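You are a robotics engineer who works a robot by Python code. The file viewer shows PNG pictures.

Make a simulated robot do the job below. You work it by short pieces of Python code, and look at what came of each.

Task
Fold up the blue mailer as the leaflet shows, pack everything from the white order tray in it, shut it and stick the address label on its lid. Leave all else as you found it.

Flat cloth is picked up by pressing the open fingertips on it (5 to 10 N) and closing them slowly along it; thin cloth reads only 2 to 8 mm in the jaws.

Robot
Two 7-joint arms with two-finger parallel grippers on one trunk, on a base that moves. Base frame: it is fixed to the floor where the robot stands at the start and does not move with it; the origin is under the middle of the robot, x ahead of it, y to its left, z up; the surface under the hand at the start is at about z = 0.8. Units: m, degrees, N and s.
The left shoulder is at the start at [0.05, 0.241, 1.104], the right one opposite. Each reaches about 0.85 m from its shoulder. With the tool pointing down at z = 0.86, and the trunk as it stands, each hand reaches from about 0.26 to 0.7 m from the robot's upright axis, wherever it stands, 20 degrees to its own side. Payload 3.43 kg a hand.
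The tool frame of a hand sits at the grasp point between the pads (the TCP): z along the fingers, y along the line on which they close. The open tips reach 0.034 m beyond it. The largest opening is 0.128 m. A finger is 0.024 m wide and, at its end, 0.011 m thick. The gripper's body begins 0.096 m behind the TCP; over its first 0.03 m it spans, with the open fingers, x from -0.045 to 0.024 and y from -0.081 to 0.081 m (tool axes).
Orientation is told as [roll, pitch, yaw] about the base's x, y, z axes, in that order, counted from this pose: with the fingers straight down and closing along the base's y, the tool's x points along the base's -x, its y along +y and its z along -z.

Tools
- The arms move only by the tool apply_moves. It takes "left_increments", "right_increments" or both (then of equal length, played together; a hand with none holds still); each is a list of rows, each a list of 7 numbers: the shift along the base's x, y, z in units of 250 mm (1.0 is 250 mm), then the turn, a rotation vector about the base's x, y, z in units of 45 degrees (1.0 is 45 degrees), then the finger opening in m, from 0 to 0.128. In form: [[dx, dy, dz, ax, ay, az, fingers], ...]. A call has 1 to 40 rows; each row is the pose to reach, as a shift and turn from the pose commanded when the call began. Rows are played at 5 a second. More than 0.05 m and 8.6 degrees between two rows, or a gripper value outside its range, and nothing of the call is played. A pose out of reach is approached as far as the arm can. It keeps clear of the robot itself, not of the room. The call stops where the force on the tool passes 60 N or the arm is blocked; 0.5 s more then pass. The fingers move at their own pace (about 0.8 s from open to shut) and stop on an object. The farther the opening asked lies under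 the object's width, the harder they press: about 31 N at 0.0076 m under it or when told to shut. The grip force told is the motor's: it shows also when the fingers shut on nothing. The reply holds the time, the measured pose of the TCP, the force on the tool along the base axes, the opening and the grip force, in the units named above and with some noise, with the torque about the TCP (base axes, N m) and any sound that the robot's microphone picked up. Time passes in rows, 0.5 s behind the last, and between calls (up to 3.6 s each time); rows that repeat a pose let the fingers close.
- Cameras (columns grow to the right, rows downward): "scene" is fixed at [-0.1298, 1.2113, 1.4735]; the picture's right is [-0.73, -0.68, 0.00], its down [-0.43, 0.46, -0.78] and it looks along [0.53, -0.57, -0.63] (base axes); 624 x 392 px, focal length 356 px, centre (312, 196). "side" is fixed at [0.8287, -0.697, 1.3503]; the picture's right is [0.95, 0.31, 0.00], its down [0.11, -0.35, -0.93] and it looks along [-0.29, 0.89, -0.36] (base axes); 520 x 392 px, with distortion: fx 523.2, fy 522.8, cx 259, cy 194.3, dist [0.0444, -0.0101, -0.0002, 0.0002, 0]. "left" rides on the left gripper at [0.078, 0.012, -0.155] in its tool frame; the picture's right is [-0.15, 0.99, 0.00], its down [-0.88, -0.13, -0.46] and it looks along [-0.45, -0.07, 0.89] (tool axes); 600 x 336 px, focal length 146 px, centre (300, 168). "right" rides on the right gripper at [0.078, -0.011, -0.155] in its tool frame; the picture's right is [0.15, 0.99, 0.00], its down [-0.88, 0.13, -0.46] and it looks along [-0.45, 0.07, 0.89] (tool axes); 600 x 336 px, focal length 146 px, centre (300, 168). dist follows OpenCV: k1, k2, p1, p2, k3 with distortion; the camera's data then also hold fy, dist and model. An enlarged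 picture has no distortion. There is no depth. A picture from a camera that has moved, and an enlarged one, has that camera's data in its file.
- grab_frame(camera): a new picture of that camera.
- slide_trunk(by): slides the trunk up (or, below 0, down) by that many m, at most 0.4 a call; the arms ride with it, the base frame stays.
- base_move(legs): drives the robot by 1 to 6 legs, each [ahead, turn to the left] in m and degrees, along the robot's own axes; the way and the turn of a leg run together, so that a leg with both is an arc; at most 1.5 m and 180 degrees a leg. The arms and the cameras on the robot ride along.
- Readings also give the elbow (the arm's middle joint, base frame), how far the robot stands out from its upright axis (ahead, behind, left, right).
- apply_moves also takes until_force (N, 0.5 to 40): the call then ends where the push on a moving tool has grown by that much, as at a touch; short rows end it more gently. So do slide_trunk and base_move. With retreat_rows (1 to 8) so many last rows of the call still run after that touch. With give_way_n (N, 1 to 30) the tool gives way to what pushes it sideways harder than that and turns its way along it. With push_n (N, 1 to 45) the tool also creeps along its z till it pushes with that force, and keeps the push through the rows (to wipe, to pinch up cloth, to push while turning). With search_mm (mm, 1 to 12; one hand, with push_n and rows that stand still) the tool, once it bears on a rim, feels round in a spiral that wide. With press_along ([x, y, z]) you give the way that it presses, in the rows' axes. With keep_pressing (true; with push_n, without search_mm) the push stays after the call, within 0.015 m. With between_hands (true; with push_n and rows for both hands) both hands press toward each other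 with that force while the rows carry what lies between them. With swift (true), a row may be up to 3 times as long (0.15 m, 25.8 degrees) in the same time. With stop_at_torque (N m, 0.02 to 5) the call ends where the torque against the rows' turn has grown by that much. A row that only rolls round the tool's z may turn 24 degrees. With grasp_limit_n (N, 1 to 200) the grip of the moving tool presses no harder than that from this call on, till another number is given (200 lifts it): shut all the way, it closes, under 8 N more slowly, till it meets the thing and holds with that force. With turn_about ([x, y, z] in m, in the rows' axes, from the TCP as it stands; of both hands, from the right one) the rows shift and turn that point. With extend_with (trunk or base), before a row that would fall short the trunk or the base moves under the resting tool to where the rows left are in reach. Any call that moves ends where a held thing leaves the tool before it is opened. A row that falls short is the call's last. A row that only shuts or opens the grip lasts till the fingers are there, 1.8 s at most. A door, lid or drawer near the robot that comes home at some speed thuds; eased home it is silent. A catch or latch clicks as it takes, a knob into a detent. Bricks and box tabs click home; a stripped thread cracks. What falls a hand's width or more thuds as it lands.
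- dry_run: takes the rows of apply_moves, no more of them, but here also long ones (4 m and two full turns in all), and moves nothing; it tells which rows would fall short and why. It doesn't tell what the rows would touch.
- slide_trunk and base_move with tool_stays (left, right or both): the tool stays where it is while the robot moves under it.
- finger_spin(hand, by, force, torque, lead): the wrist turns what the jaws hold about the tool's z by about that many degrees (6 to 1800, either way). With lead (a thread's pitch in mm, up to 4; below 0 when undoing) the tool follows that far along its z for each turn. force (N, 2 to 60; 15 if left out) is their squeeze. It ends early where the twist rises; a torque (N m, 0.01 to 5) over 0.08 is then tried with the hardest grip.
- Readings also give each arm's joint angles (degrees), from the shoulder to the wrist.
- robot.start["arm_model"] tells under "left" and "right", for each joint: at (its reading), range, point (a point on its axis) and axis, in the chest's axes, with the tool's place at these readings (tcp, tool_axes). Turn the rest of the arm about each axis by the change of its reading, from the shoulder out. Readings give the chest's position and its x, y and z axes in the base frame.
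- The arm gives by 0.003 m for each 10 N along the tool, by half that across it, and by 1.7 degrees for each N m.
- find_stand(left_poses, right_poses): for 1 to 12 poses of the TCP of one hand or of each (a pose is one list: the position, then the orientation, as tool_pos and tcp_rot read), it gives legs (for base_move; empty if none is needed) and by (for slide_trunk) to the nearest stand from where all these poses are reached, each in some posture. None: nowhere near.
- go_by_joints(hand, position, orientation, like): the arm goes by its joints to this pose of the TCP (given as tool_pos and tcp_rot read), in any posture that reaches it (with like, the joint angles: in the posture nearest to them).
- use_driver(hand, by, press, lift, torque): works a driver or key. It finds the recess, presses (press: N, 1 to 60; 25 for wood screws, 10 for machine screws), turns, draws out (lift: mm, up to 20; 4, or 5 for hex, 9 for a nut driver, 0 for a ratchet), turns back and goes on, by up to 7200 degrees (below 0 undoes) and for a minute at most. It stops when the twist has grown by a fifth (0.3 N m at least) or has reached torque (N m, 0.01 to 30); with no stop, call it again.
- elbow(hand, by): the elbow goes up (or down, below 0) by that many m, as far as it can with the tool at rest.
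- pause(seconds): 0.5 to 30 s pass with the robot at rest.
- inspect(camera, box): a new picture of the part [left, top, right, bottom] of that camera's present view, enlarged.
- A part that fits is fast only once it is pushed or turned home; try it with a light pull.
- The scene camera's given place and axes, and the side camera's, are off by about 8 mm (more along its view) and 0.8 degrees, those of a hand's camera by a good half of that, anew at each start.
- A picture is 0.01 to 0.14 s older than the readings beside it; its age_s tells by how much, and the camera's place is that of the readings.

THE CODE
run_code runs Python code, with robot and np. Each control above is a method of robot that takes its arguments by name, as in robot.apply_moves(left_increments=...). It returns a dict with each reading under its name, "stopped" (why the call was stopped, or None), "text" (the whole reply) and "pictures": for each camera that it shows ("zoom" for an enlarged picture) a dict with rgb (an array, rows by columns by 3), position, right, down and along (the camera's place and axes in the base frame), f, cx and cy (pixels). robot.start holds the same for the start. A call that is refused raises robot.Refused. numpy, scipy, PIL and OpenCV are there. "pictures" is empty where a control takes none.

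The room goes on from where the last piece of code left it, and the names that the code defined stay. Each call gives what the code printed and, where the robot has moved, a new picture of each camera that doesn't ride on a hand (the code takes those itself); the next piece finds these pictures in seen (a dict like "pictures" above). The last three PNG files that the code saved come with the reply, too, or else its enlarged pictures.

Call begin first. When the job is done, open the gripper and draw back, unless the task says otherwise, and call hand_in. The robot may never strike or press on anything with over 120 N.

Request:
begin()

```text
The code runs in /workdir/runs/start0.
clock: 0.0
left_tool_pos: [0.3064, 0.3701, 1.0756]
left_tcp_rot: [-0.1, 0.0, 0.0]
left_force: [-0.3, 0.0, 0.0]
left_wrist_torque: [-0.02, -0.03, 0.01]
left_width: 0.1281
left_finger_force: 0.2
left_joint angles: [9.5, 119.8, 15.0, 116.7, 127.8, -96.9, 30.5]
left_elbow: [0.0449, 0.5077, 1.2628]
right_tool_pos: [0.3722, 0.0126, 1.0961]
right_tcp_rot: [0.2, 0.0, 0.0]
right_force: [0.0, -0.1, -0.3]
right_wrist_torque: [-0.02, 0.0, -0.02]
right_width: 0.1279
right_finger_force: 0.0
right_joint angles: [118.9, 9.5, -82.0, 87.1, -61.5, 102.9, -97.0]
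right_elbow: [0.3199, -0.2755, 1.2536]
trunk travel left (down, up): [-0.275, 0.126]
robot x, y, heading: [-0.0027, 0.001, 0.2]
stands out: [0.417, 0.28, 0.581, 0.331]
chest position: [0.0009, -0.0007, 1.1041]
chest axes: [[1.0, 0.0, 0.0], [0.0, 1.0, 0.0], [0.0, 0.0, 1.0]]
at 0 s; pictures: scene, side
```

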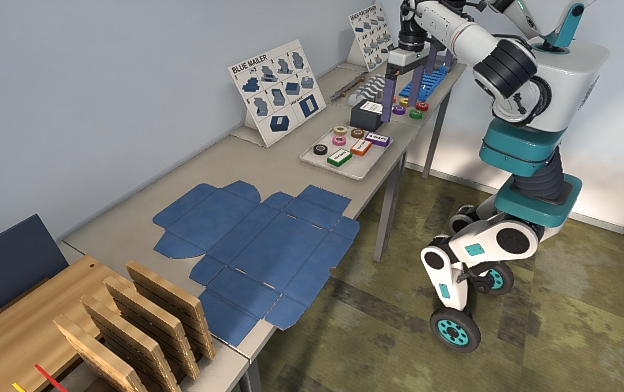

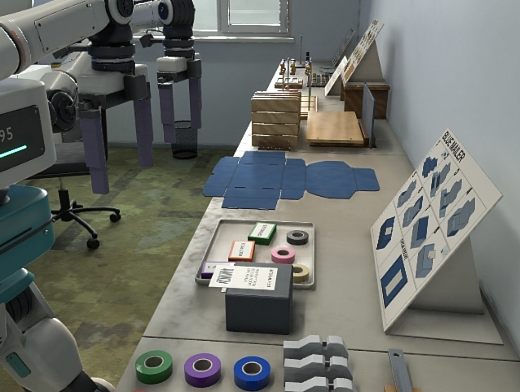

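```python
from PIL import Image
import cv2
def save(p,name,scale=1):
    im=Image.fromarray(p['rgb'] if isinstance(p,dict) else p)
    if scale!=1: im=im.resize((int(im.width*scale),int(im.height*scale)),Image.LANCZOS)
    im.save(name)
r=robot.inspect(camera='scene',box=[220,30,340,150])
print(r['text']); print(r['pictures'].keys()); print({k:(v.shape if k=='rgb' else v) for k,v in r['pictures']['zoom'].items()})
save(r['pictures']['zoom'],'a.png')
r=robot.grab_frame(camera='left'); save(r['pictures']['left'],'b.png',2)
r=robot.grab_frame(camera='right'); save(r['pictures']['right'],'c.png',2)
print(robot.start.keys())
print(robot.start['arm_model'])
```

```text
3.27 times; it has an f, cx and cy of its own
dict_keys(['zoom'])
{'position': array([-0.1298,  1.2113,  1.4735]), 'right': array([-0.7344, -0.6787,  0.    ]), 'down': array([-0.4264,  0.4614, -0.778 ]), 'along': array([ 0.528 , -0.5714, -0.6282]), 'f': 1164.5, 'cx': 416.5, 'cy': 542.3, 'age_s': 0.082, 'rgb': (392, 624, 3)}
dict_keys(['stopped', 'text', 'clock', 'left_tool_pos', 'left_tcp_rot', 'left_force', 'left_wrist_torque', 'left_width', 'left_finger_force', 'left_joint angles', 'left_elbow', 'right_tool_pos', 'right_tcp_rot', 'right_force', 'right_wrist_torque', 'right_width', 'right_finger_force', 'right_joint angles', 'right_elbow', 'trunk travel left (down, up)', 'robot x, y, heading', 'stands out', 'chest position', 'chest axes', 'pictures', 'arm_model'])
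{'left': {'at': [9.46, 119.83, 14.98, 116.65, 127.84, -96.86, 30.5], 'range': [[-66.0, 170.0], [-23.0, 147.0], [-147.0, 147.0], [2.0, 144.0], [-164.0, 164.0], [-115.0, 115.0], [-172.0, 172.0]], 'point': [[0.05, 0.1767, 0.0], [0.05, 0.2411, 0.0], [0.0424, 0.3218, 0.0456], [0.043, 0.5075, 0.1597], [0.1318, 0.4735, 0.1834], [0.3063, 0.3706, 0.2077], [0.3063, 0.3706, 0.1527]], 'axis': [[0.0, -1.0, 0.0], [0.9864, 0.0, 0.1644], [0.0818, -0.8675, -0.4907], [0.3927, 0.4805, -0.7841], [-0.8554, 0.5041, -0.1195], [-0.5077, -0.8615, 0.0001], [0.0, 0.0001, 1.0]], 'slides': [False, False, False, False, False, False, False], 'tcp': [0.3063, 0.3706, -0.0283], 'tool_axes': [[-1.0, 0.0001, 0.0], [0.0001, 1.0, -0.0001], [0.0, -0.0001, -1.0]]}, 'right': {'at': [118.89, 9.5, -82.0, 87.14, -61.45, 102.9, -97.01], 'range': [[-66.0, 170.0], [-23.0, 147.0], [-147.0, 147.0], [2.0, 144.0], [-164.0, 164.0], [-115.0, 115.0], [-172.0, 172.0]], 'point': [[0.05, -0.1768, 0.0], [0.05, -0.2412, 0.0], [0.1303, -0.2565, 0.0443], [0.3192, -0.2728, 0.1517], [0.3478, -0.1842, 0.1826], [0.3721, 0.0131, 0.2284], [0.3721, 0.0131, 0.1734]], 'axis': [[0.0, -1.0, 0.0], [0.4832, 0.0, -0.8755], [0.8635, -0.1651, 0.4765], [-0.4986, -0.1373, 0.8559], [0.1189, 0.9672, 0.2245], [-0.9925, 0.1221, -0.0002], [0.0004, 0.0012, -1.0]], 'slides': [False, False, False, False, False, False, False], 'tcp': [0.3722, 0.0134, -0.0076], 'tool_axes': [[-1.0, 0.0001, -0.0004], [0.0001, 1.0, 0.0012], [0.0004, 0.0012, -1.0]]}}
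at 0 s; pictures: a.png, b.png, c.png
```

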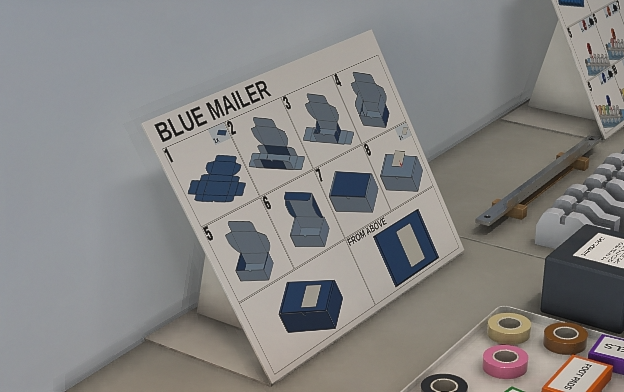

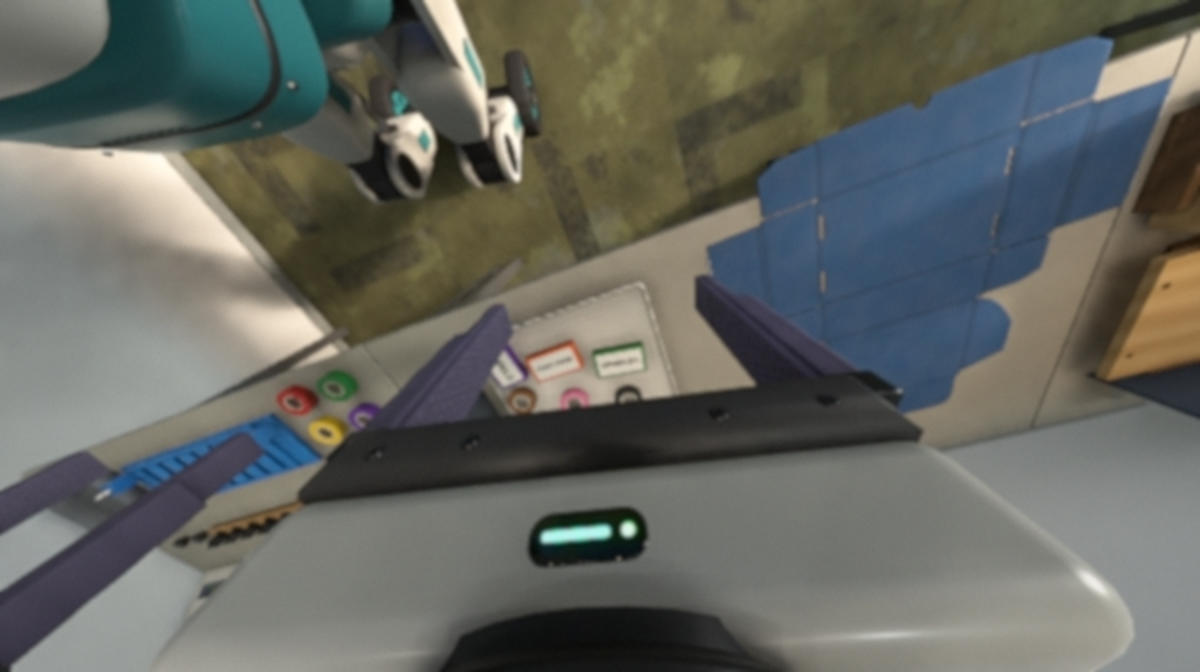

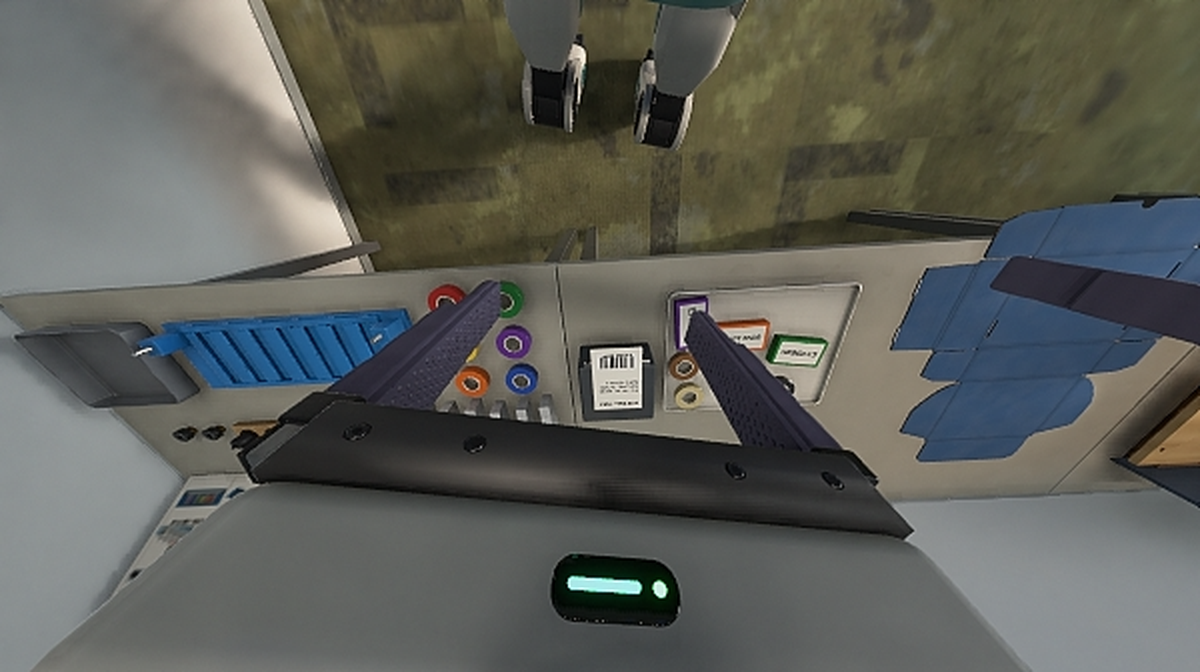

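```python
def zoom(cam,box,name,scale=1):
    r=robot.inspect(camera=cam,box=box); p=r['pictures']['zoom']; save(p,name,scale); return p
zoom('scene',[232,50,290,90],'a.png',2)
zoom('scene',[265,42,330,88],'b.png',2)
zoom('scene',[240,82,330,148],'c.png',2)
```

```text
at 0 s; pictures: a.png, b.png, c.png
```

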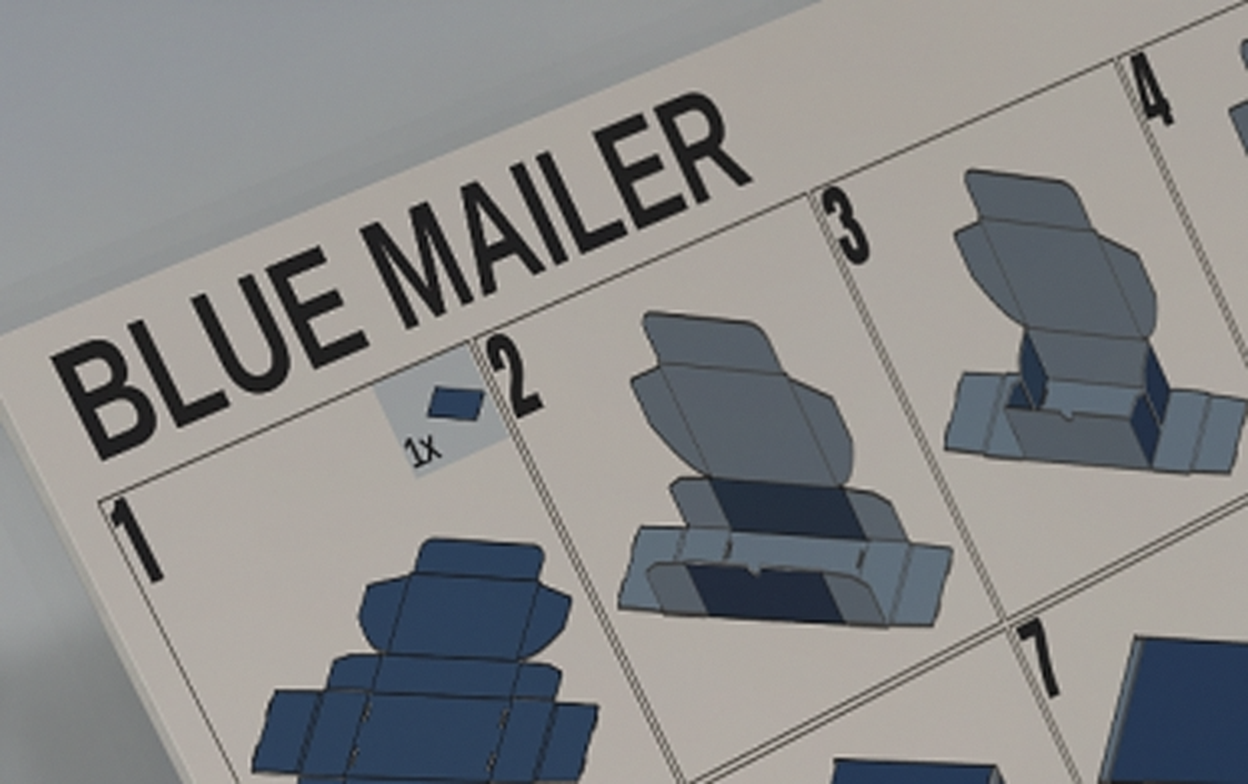

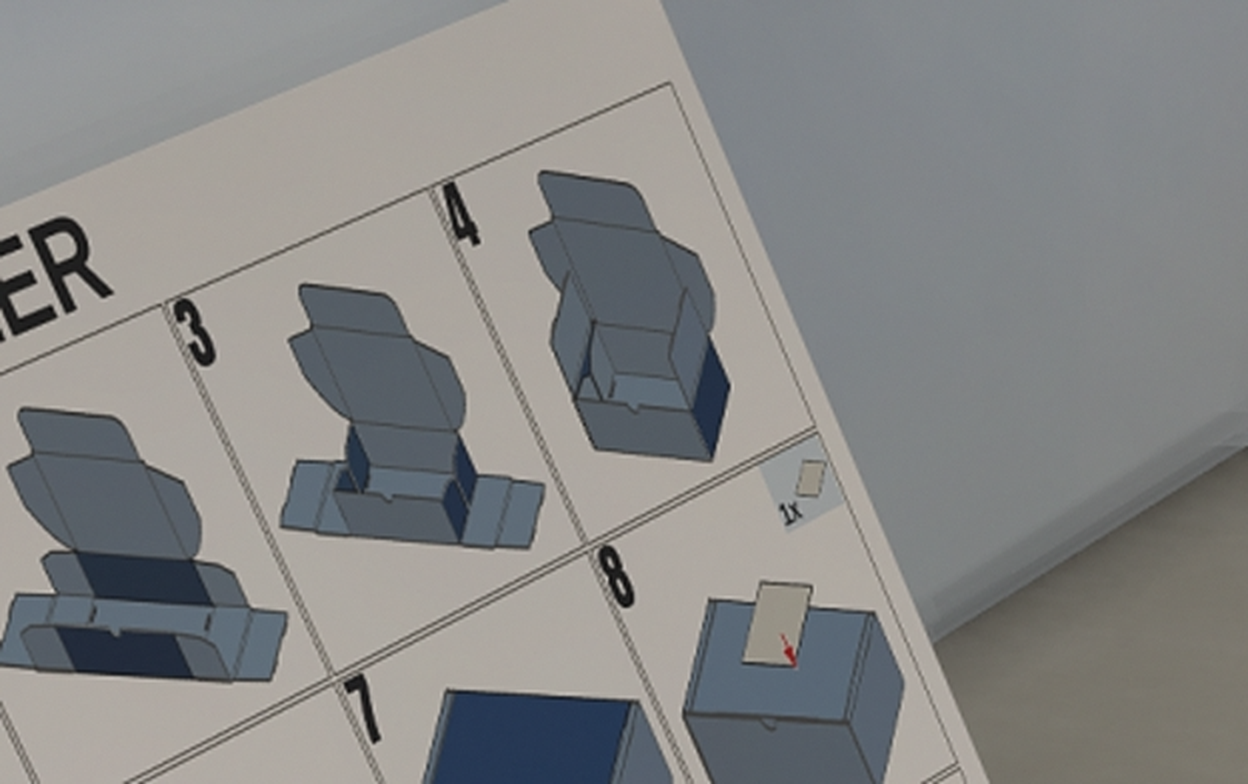

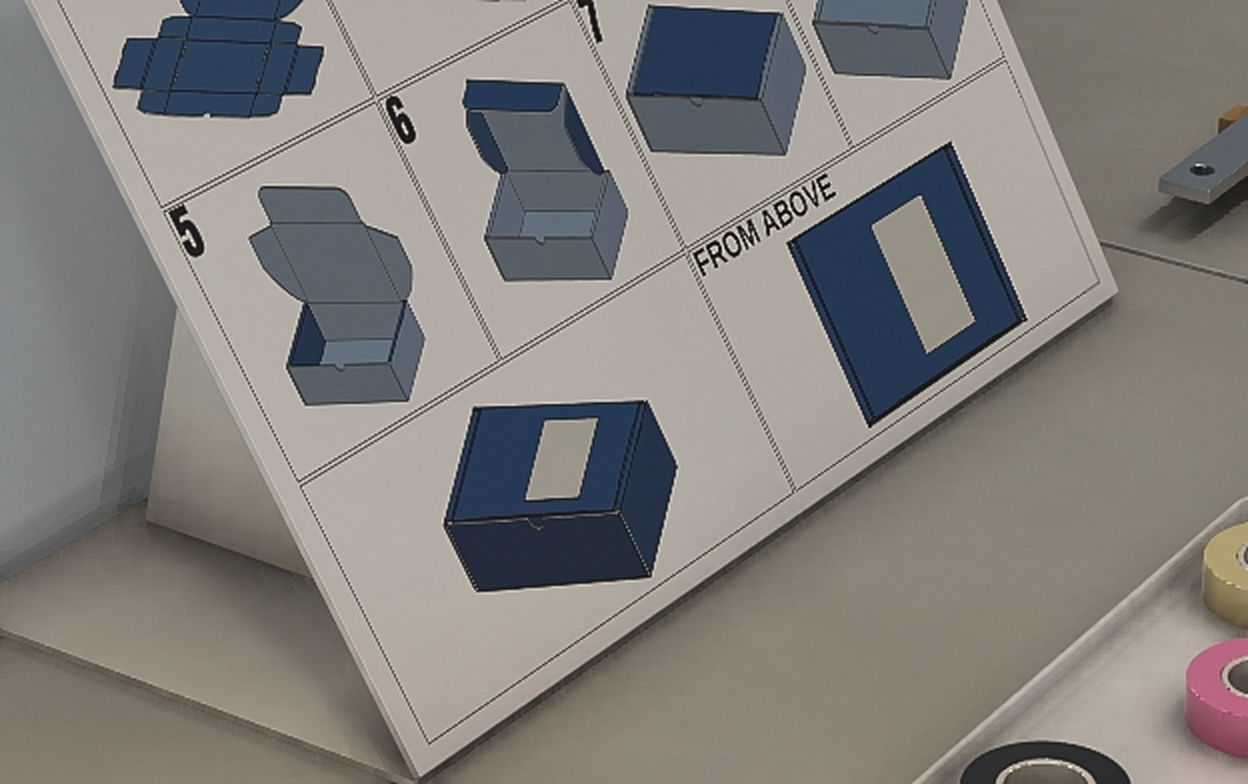

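```python
zoom('side',[370,125,510,265],'a.png',2)
zoom('scene',[140,170,370,350],'b.png',2)
zoom('side',[190,130,390,230],'c.png',2)
```

```text
at 0 s; pictures: a.png, b.png, c.png
```

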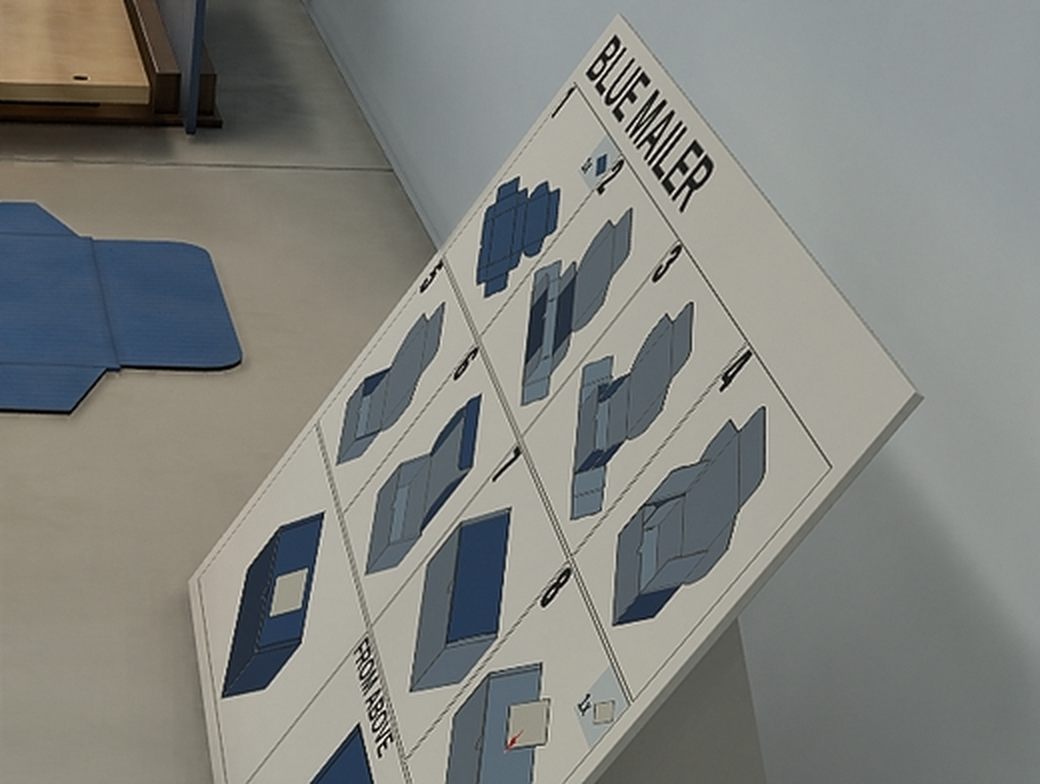

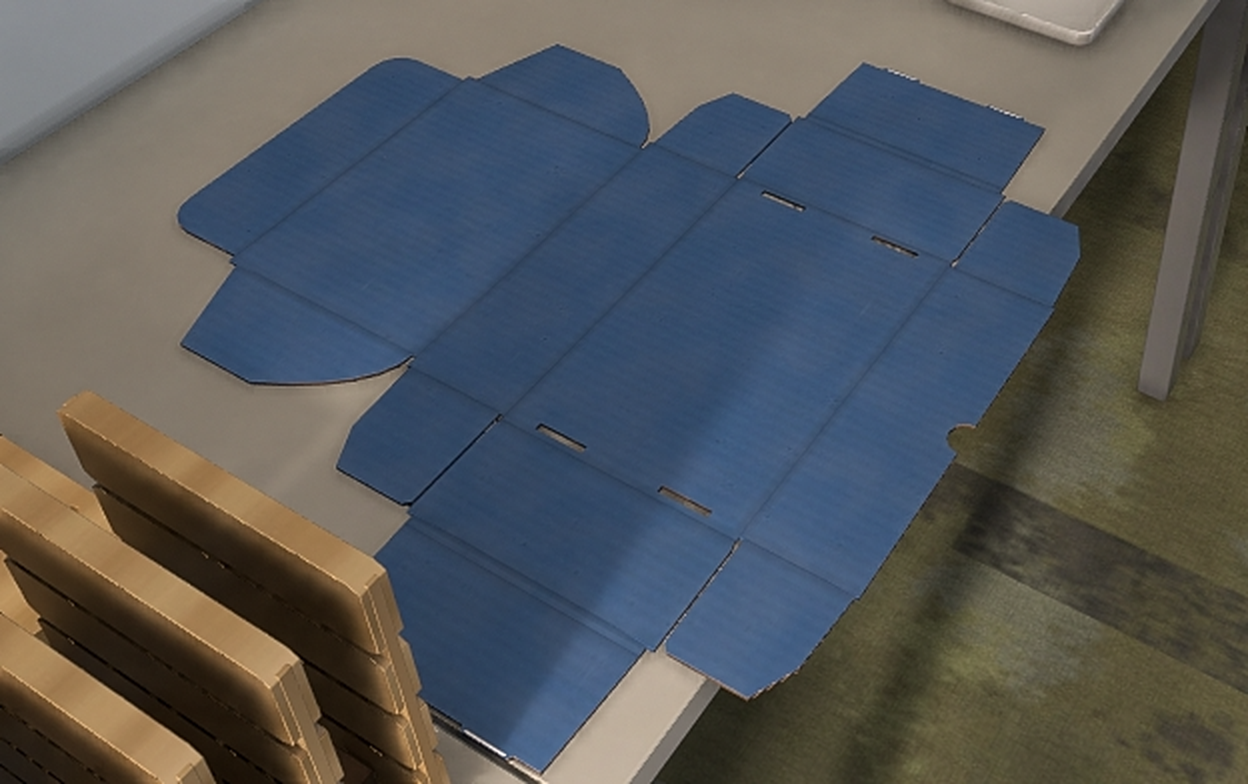

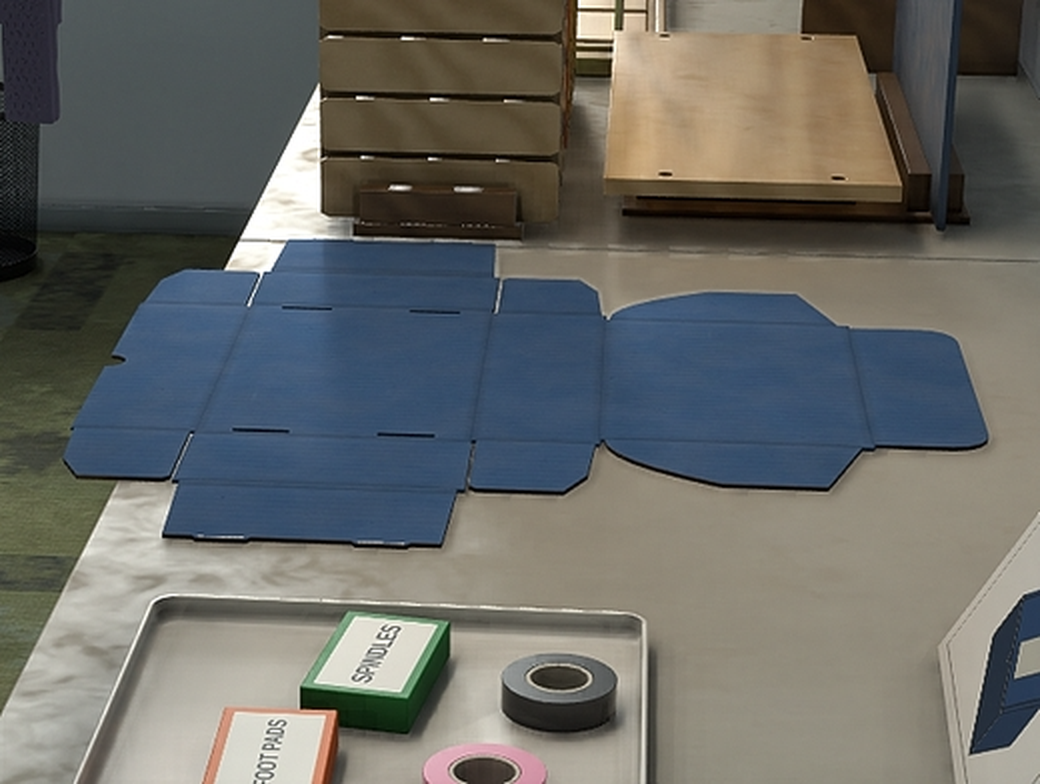

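```python
from scipy.spatial.transform import Rotation as Rot
def proj(p,P):
    P=np.asarray(P,float); d=P-np.array(p['position'])
    x=d@np.array(p['right']); y=d@np.array(p['down']); z=d@np.array(p['along'])
    x=x/z; y=y/z
    if p.get('dist') is not None:
        k1,k2,p1,p2,k3=p['dist']; r2=x*x+y*y; s=1+k1*r2+k2*r2*r2+k3*r2**3
        x,y=x*s+2*p1*x*y+p2*(r2+2*x*x), y*s+p1*(r2+2*y*y)+2*p2*x*y
    return np.stack([p['f']*x+p['cx'],p.get('fy',p['f'])*y+p['cy']],-1)
def ray(p,u,v):
    x=(u-p['cx'])/p['f']; y=(v-p['cy'])/p.get('fy',p['f'])
    if p.get('dist') is not None:
        q=cv2.undistortPoints(np.array([[[x,y]]],float),np.eye(3),np.array(p['dist'],float))[0,0]; x,y=q
    d=np.array(p['right'])*x+np.array(p['down'])*y+np.array(p['along']); return d/np.linalg.norm(d)
def onz(p,u,v,z=0.8):
    d=ray(p,u,v); o=np.array(p['position']); return o+d*(z-o[2])/d[2]
def tri(obs):
    A=np.zeros((3,3));b=np.zeros(3)
    for p,u,v in obs:
        d=ray(p,u,v); M=np.eye(3)-np.outer(d,d); A+=M; b+=M@np.array(p['position'])
    X=np.linalg.solve(A,b)
    return X,[float(np.linalg.norm(np.cross(ray(p,u,v),X-np.array(p['position'])))) for p,u,v in obs]
def ortho(p,xr,yr,z=0.8,res=0.001,grid=0.05,name=None):
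    # picture up = +x, left = +y
    xs=np.arange(xr[1],xr[0],-res); ys=np.arange(yr[1],yr[0],-res)
    X,Y=np.meshgrid(xs,ys,indexing='ij'); P=np.stack([X,Y,np.full_like(X,z)],-1)
    uv=proj(p,P).astype(np.float32)
    im=cv2.remap(p['rgb'],uv[...,0]-0.5,uv[...,1]-0.5,cv2.INTER_CUBIC).copy()
    if grid:
        for gx in np.arange(np.ceil(xr[0]/grid)*grid,xr[1],grid):
            r=int(round((xr[1]-gx)/res)); cv2.putText(im,'%.2f'%gx,(2,r+4),0,0.4,(255,255,0),1)
            for gy in np.arange(np.ceil(yr[0]/grid)*grid,yr[1],grid):
                c=int(round((yr[1]-gy)/res)); cv2.drawMarker(im,(c,r),(255,255,0),cv2.MARKER_CROSS,5,1)
        for gy in np.arange(np.ceil(yr[0]/grid)*grid,yr[1],grid):
            c=int(round((yr[1]-gy)/res)); cv2.putText(im,'%.2f'%gy,(c-14,12),0,0.4,(255,255,0),1)
    if name: save(im,name)
    return im
ps=robot.inspect(camera='scene',box=[140,170,370,350])['pictures']['zoom']
ortho(ps,(0.25,0.9),(0.3,1.1),res=0.0007,name='a.png')
pd=robot.inspect(camera='side',box=[190,130,390,230])['pictures']['zoom']
ortho(pd,(0.25,0.9),(0.3,1.1),res=0.0007,name='b.png')
pr=robot.grab_frame(camera='right')['pictures']['right']
ortho(pr,(0.2,1.0),(-0.2,1.1),res=0.001,name='c.png')
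print({k:v for k,v in pr.items() if k!='rgb'})
```

```text
{'position': array([0.2939, 0.0018, 1.2524]), 'right': array([-0.1459,  0.9893, -0.    ]), 'down': array([0.8807, 0.1299, 0.4556]), 'along': array([ 0.4507,  0.0664, -0.8902]), 'f': 145.6, 'cx': 300.0, 'cy': 168.0, 'age_s': 0.033}
at 0 s; pictures: a.png, b.png, c.png
```

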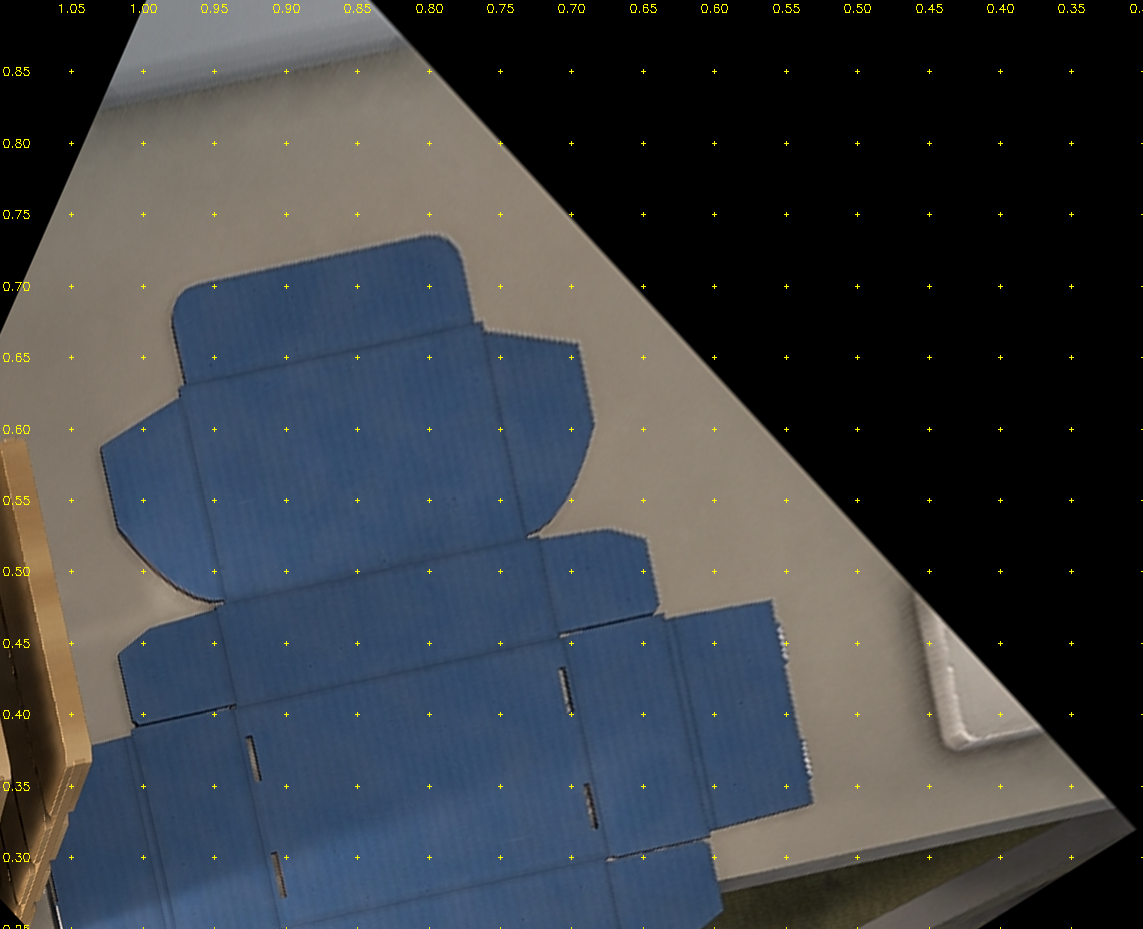

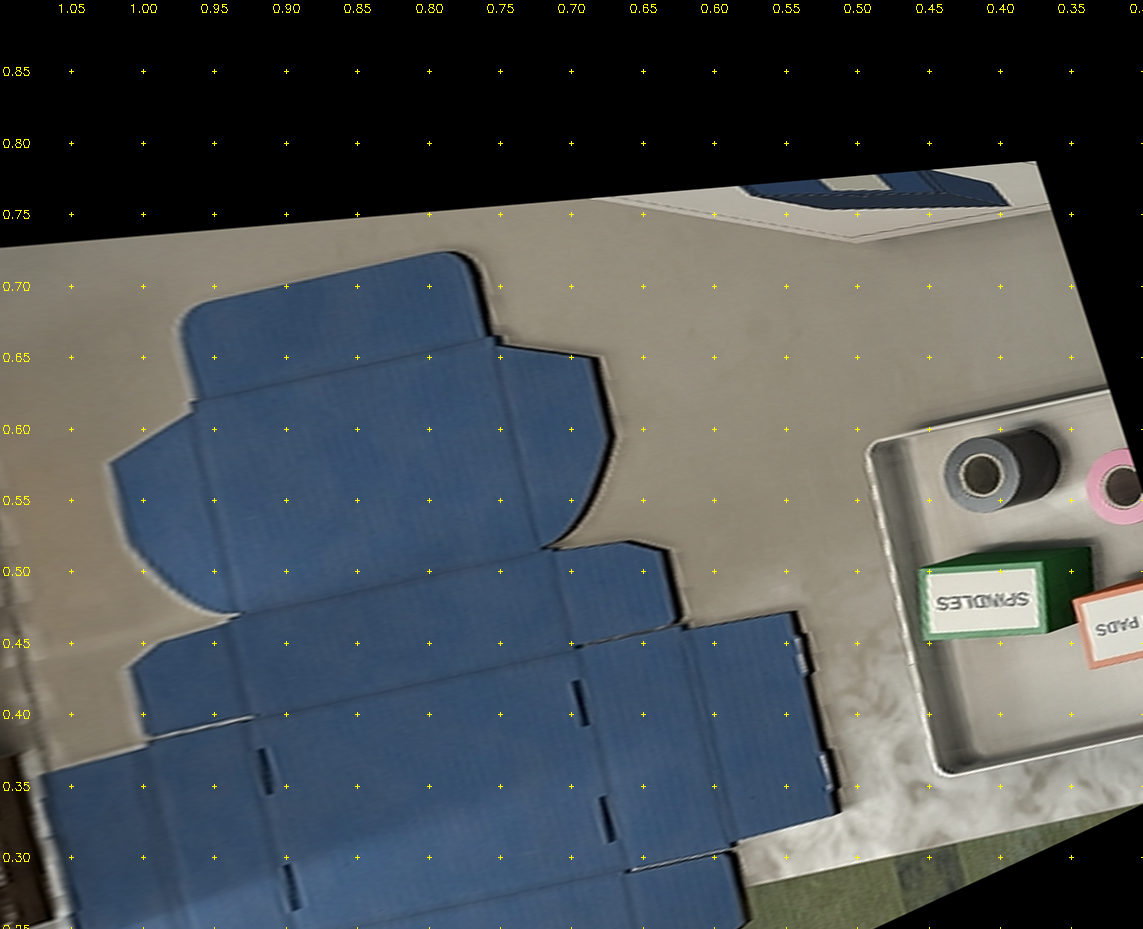

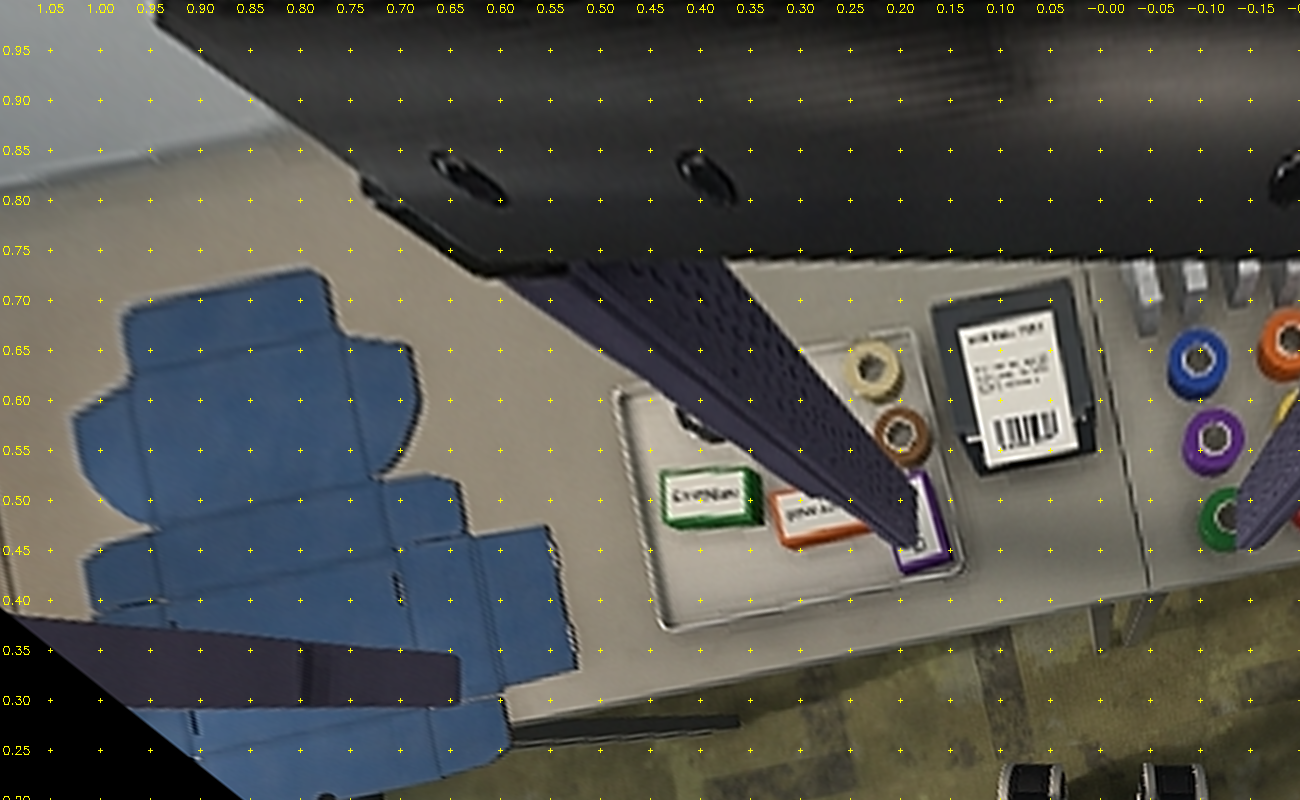

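```python
TH=np.radians(12.1); O=np.array([0.350,0.803,0.0])
RT=Rot.from_euler('z',TH).as_matrix()
def W(P): return np.asarray(P,float)@RT.T+O     # table->world
def T(P): return (np.asarray(P,float)-O)@RT     # world->table
def camT(p):
    q=dict(p); q['position']=T(p['position'])
    for k in('right','down','along'): q[k]=np.array(p[k])@RT
    return q
def zoom(cam,box,name=None,scale=1):
    p=robot.inspect(camera=cam,box=[float(b) for b in box])['pictures']['zoom']
    if name: save(p,name,scale)
    return camT(p)
def grab(cam,name=None,scale=2):
    p=robot.grab_frame(camera=cam)['pictures'][cam]
    if name: save(p,name,scale)
    return camT(p)
ps=zoom('scene',[140,170,370,350])
ortho(ps,(-0.2,0.42),(-0.33,0.33),z=0.803,res=0.0006,name='a.png')
p2=zoom('scene',[290,80,420,190],'b.png',2)
p3=zoom('side',[180,210,340,340],'c.png',2)
print(T([0,0,0]))
```

```text
[-0.51054784 -0.71179344  0.        ]
at 0 s; pictures: a.png, b.png, c.png
```

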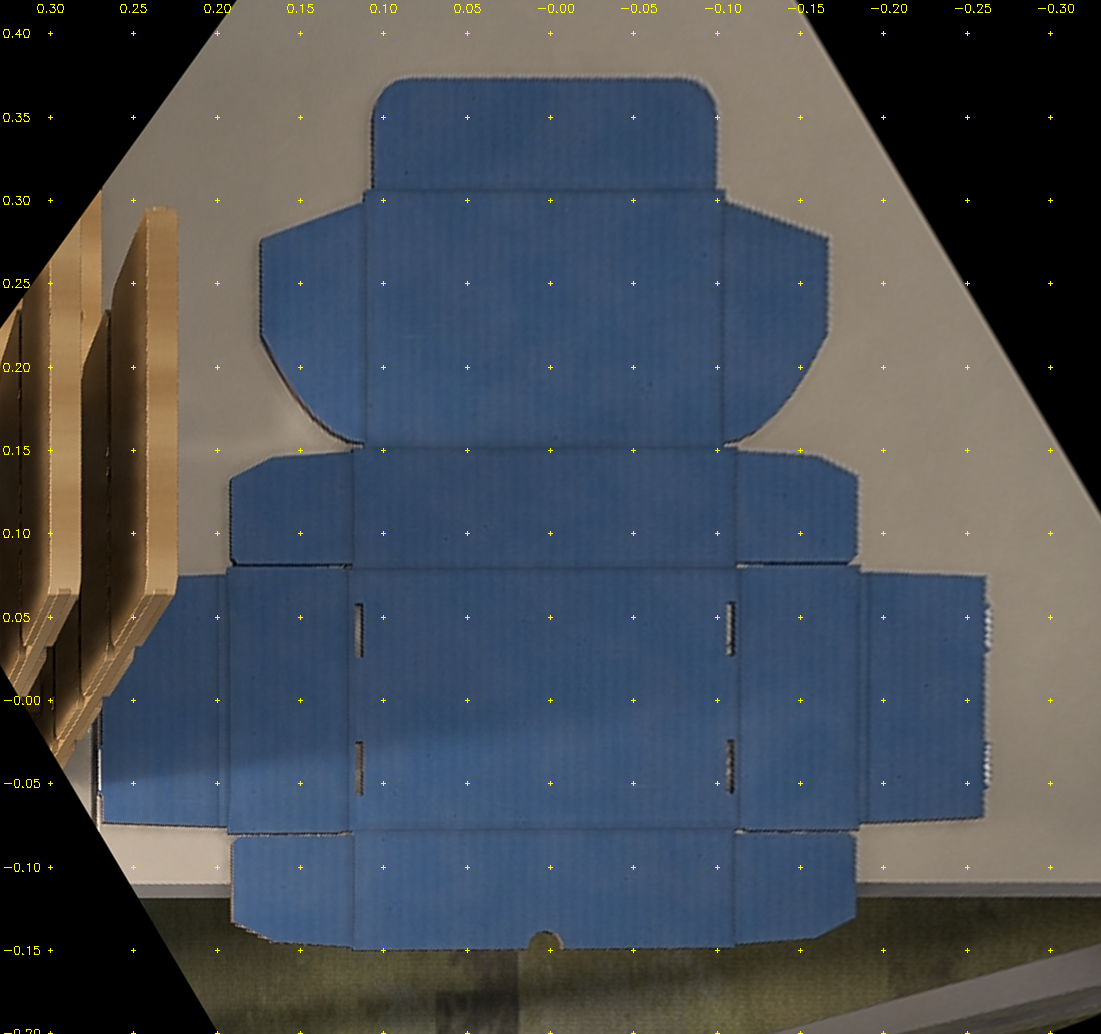

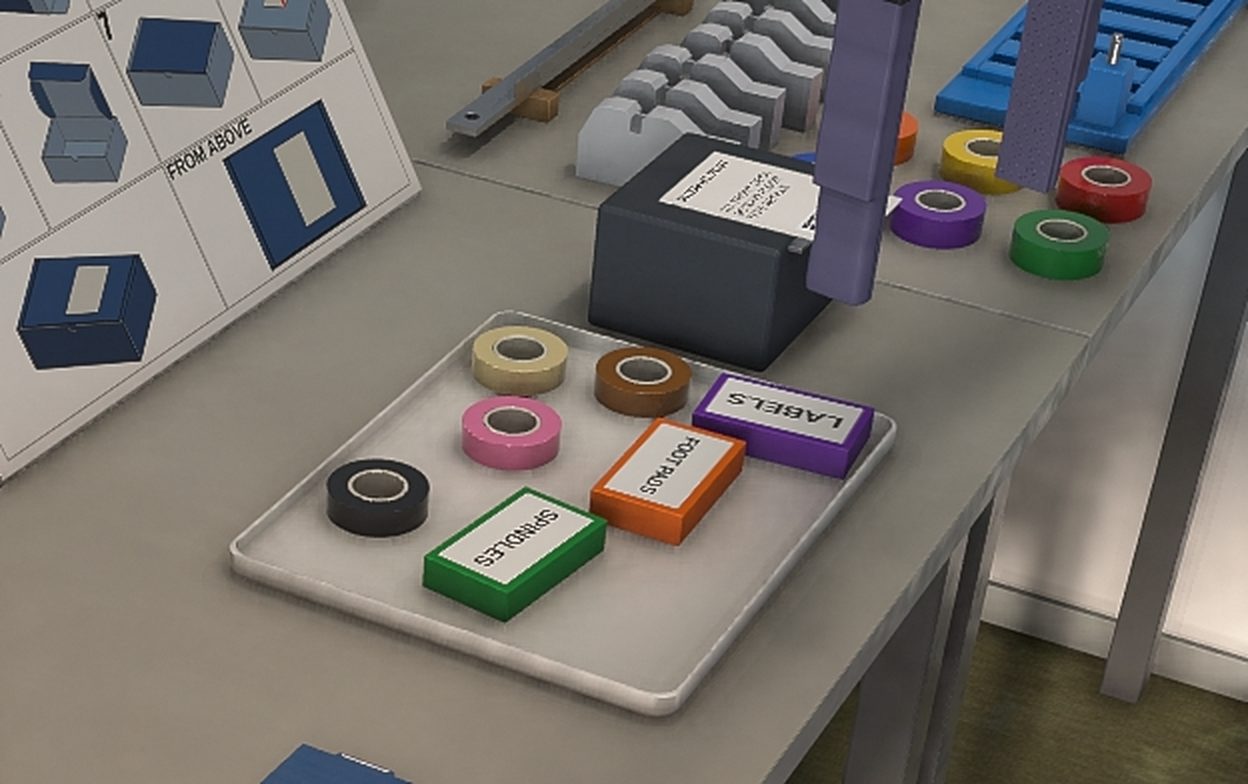

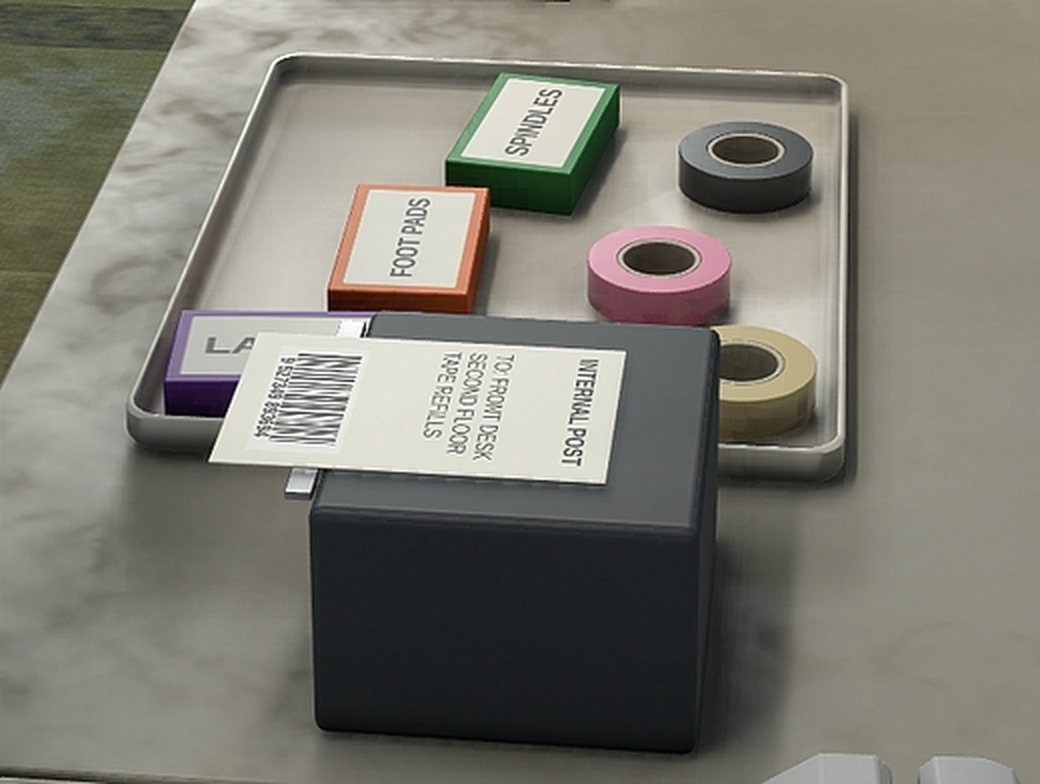

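```python
S={}
def upd(r):
    for k,v in r.items():
        if k not in('pictures','text'): S[k]=v
    return r
upd(robot.start)
pz=zoom('side',[60,40,220,210],'a.png',2)
r=upd(robot.base_move(legs=[[0,102.0],[0.71,0],[0,-90]]))
print(r['text'])
x,y,h=S['robot x, y, heading']; print(T([x,y,0]),h-12.1)
```

```text
clock: 11.8
left_tool_pos: [0.1314, 1.1198, 1.0733]
left_tcp_rot: [0.0, 0.1, 8.8]
left_force: [-0.2, 0.1, -0.3]
left_wrist_torque: [-0.01, 0.04, -0.02]
left_width: 0.1281
left_finger_force: 0.0
left_joint angles: [9.3, 119.9, 15.0, 116.6, 127.8, -96.8, 30.5]
left_elbow: [-0.1478, 1.2155, 1.2645]
right_tool_pos: [0.2508, 0.7764, 1.0958]
right_tcp_rot: [0.1, 0.0, 8.7]
right_force: [-0.3, 0.4, 0.7]
right_wrist_torque: [0.02, 0.02, 0.02]
right_width: 0.1279
right_finger_force: 0.0
right_joint angles: [118.8, 9.6, -81.9, 87.2, -61.5, 102.9, -96.9]
right_elbow: [0.242, 0.4856, 1.2551]
trunk travel left (down, up): [-0.275, 0.126]
robot x, y, heading: [-0.1161, 0.7074, 8.8]
stands out: [0.417, 0.28, 0.581, 0.331]
chest position: [-0.1152, 0.7055, 1.1035]
chest axes: [[0.9883, 0.1526, -0.0001], [-0.1526, 0.9883, 0.0001], [0.0001, -0.0001, 1.0]]
[-0.4757843   0.00422713  0.        ] -3.299999999999999
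at 12 s; pictures: scene, side, a.png
```

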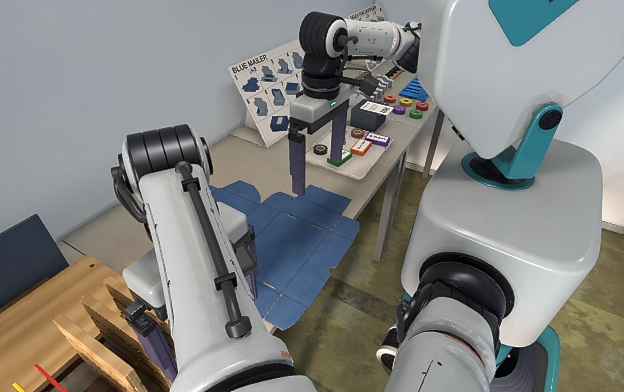

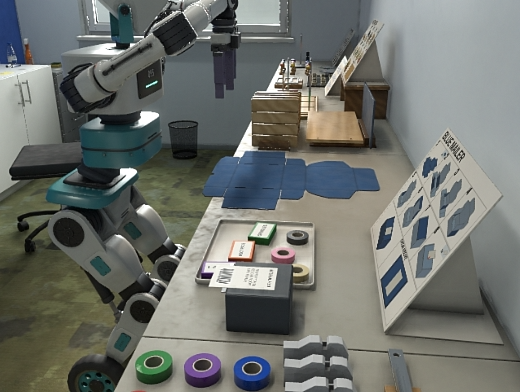

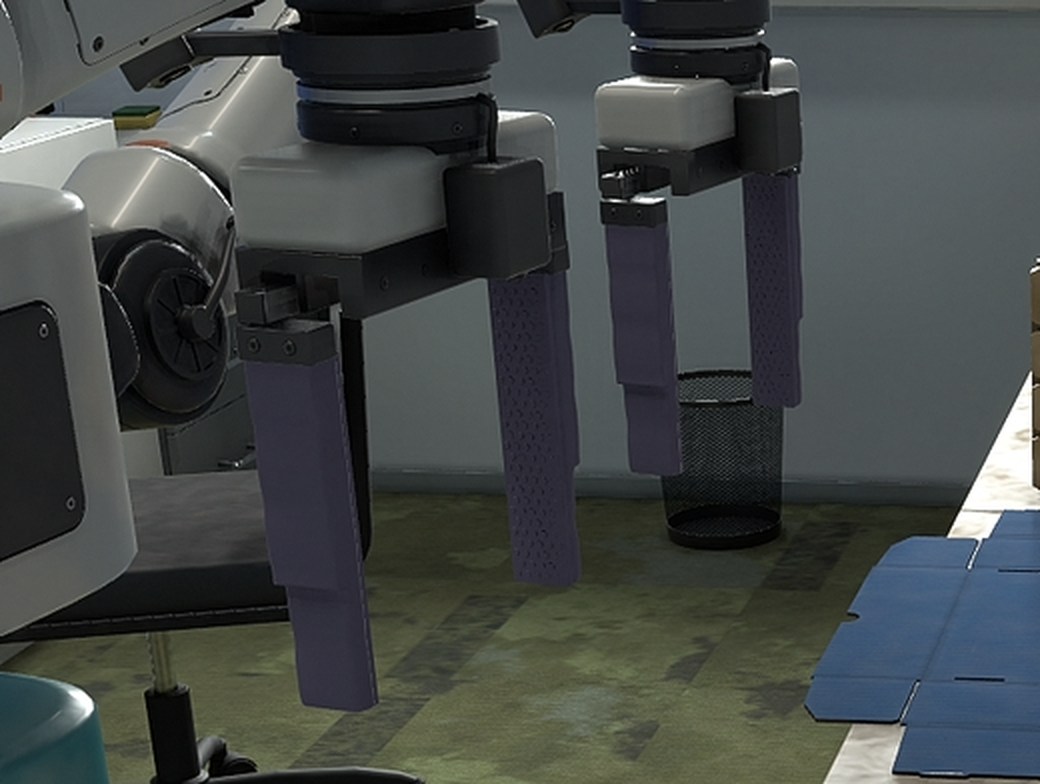

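```python
r=upd(robot.base_move(legs=[[0,3.3]]))
print(S['robot x, y, heading'])
R0=np.diag([-1.,1,-1])
def rpy2R(rpy): return Rot.from_euler('xyz',rpy,degrees=True).as_matrix()@R0
def R2rpy(R): return Rot.from_matrix(R@R0.T).as_euler('xyz',degrees=True)
def Rx(a): return Rot.from_euler('x',a,degrees=True).as_matrix()
def Ry(a): return Rot.from_euler('y',a,degrees=True).as_matrix()
def Rz(a): return Rot.from_euler('z',a,degrees=True).as_matrix()
def pose(h):  # measured, table frame
    return T(S[h+'_tool_pos']), RT.T@rpy2R(S[h+'_tcp_rot'])
def force(h): return np.array(S[h+'_force'])@RT
def st(hs=('left','right')):
    for h in hs:
        p,R=pose(h)
        print(h,'tcp',p.round(4),'tip',(p+0.034*R[:,2]).round(4),'rpy',R2rpy(R).round(1),'F',force(h).round(1),'M',(np.array(S[h+'_wrist_torque'])@RT).round(2),'w',S[h+'_width'],'g',S[h+'_finger_force'],'q',np.round(S[h+'_joint angles']).astype(int).tolist())
AM=robot.start['arm_model']
def fk(h,q,full=False):
    m=AM[h]; R=np.eye(3); t=np.zeros(3); pts=[];axs=[]
    for i in range(7):
        a=np.array(m['axis'][i]); a=a/np.linalg.norm(a); c=np.array(m['point'][i])
        pts.append(R@c+t); axs.append(R@a)
        Ri=Rot.from_rotvec(a*np.radians(q[i]-m['at'][i])).as_matrix()
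        t=R@(c-Ri@c)+t; R=R@Ri
    p=R@np.array(m['tcp'])+t; Rt=R@np.array(m['tool_axes']).T
    C=RT.T@np.array(S['chest axes']).T; c0=T(S['chest position'])
    if full: return C@p+c0,C@Rt,np.array(pts)@C.T+c0,np.array(axs)@C.T
    return C@p+c0,C@Rt
print(S['chest axes'])
for h in('left','right'):
    p,R=fk(h,S[h+'_joint angles']); print(p.round(4),R2rpy(R).round(1))
st()
```

```text
[-0.1163, 0.7065, 12.2]
[[0.9779, 0.2093, -0.0001], [-0.2093, 0.9779, 0.0003], [0.0002, -0.0002, 1.0]]
[-0.1688  0.373   1.0752] [0.  0.  0.1]
[-0.1033  0.0151  1.0963] [ 0.  -0.1 -0. ]
left tcp [-0.1684  0.3738  1.0757] tip [-0.1684  0.3738  1.0417] rpy [0.  0.  0.1] F [0.3 0.5 0.7] M [0.01 0.03 0.  ] w 0.1281 g 0.0 q [10, 120, 15, 117, 128, -97, 30]
right tcp [-0.1038  0.0163  1.0968] tip [-0.1037  0.0163  1.0628] rpy [-0.  -0.1  0. ] F [0.2 0.5 0.7] M [0.01 0.01 0.  ] w 0.1279 g 0.0 q [119, 10, -82, 87, -62, 103, -97]
at 13 s; pictures: scene, side
```

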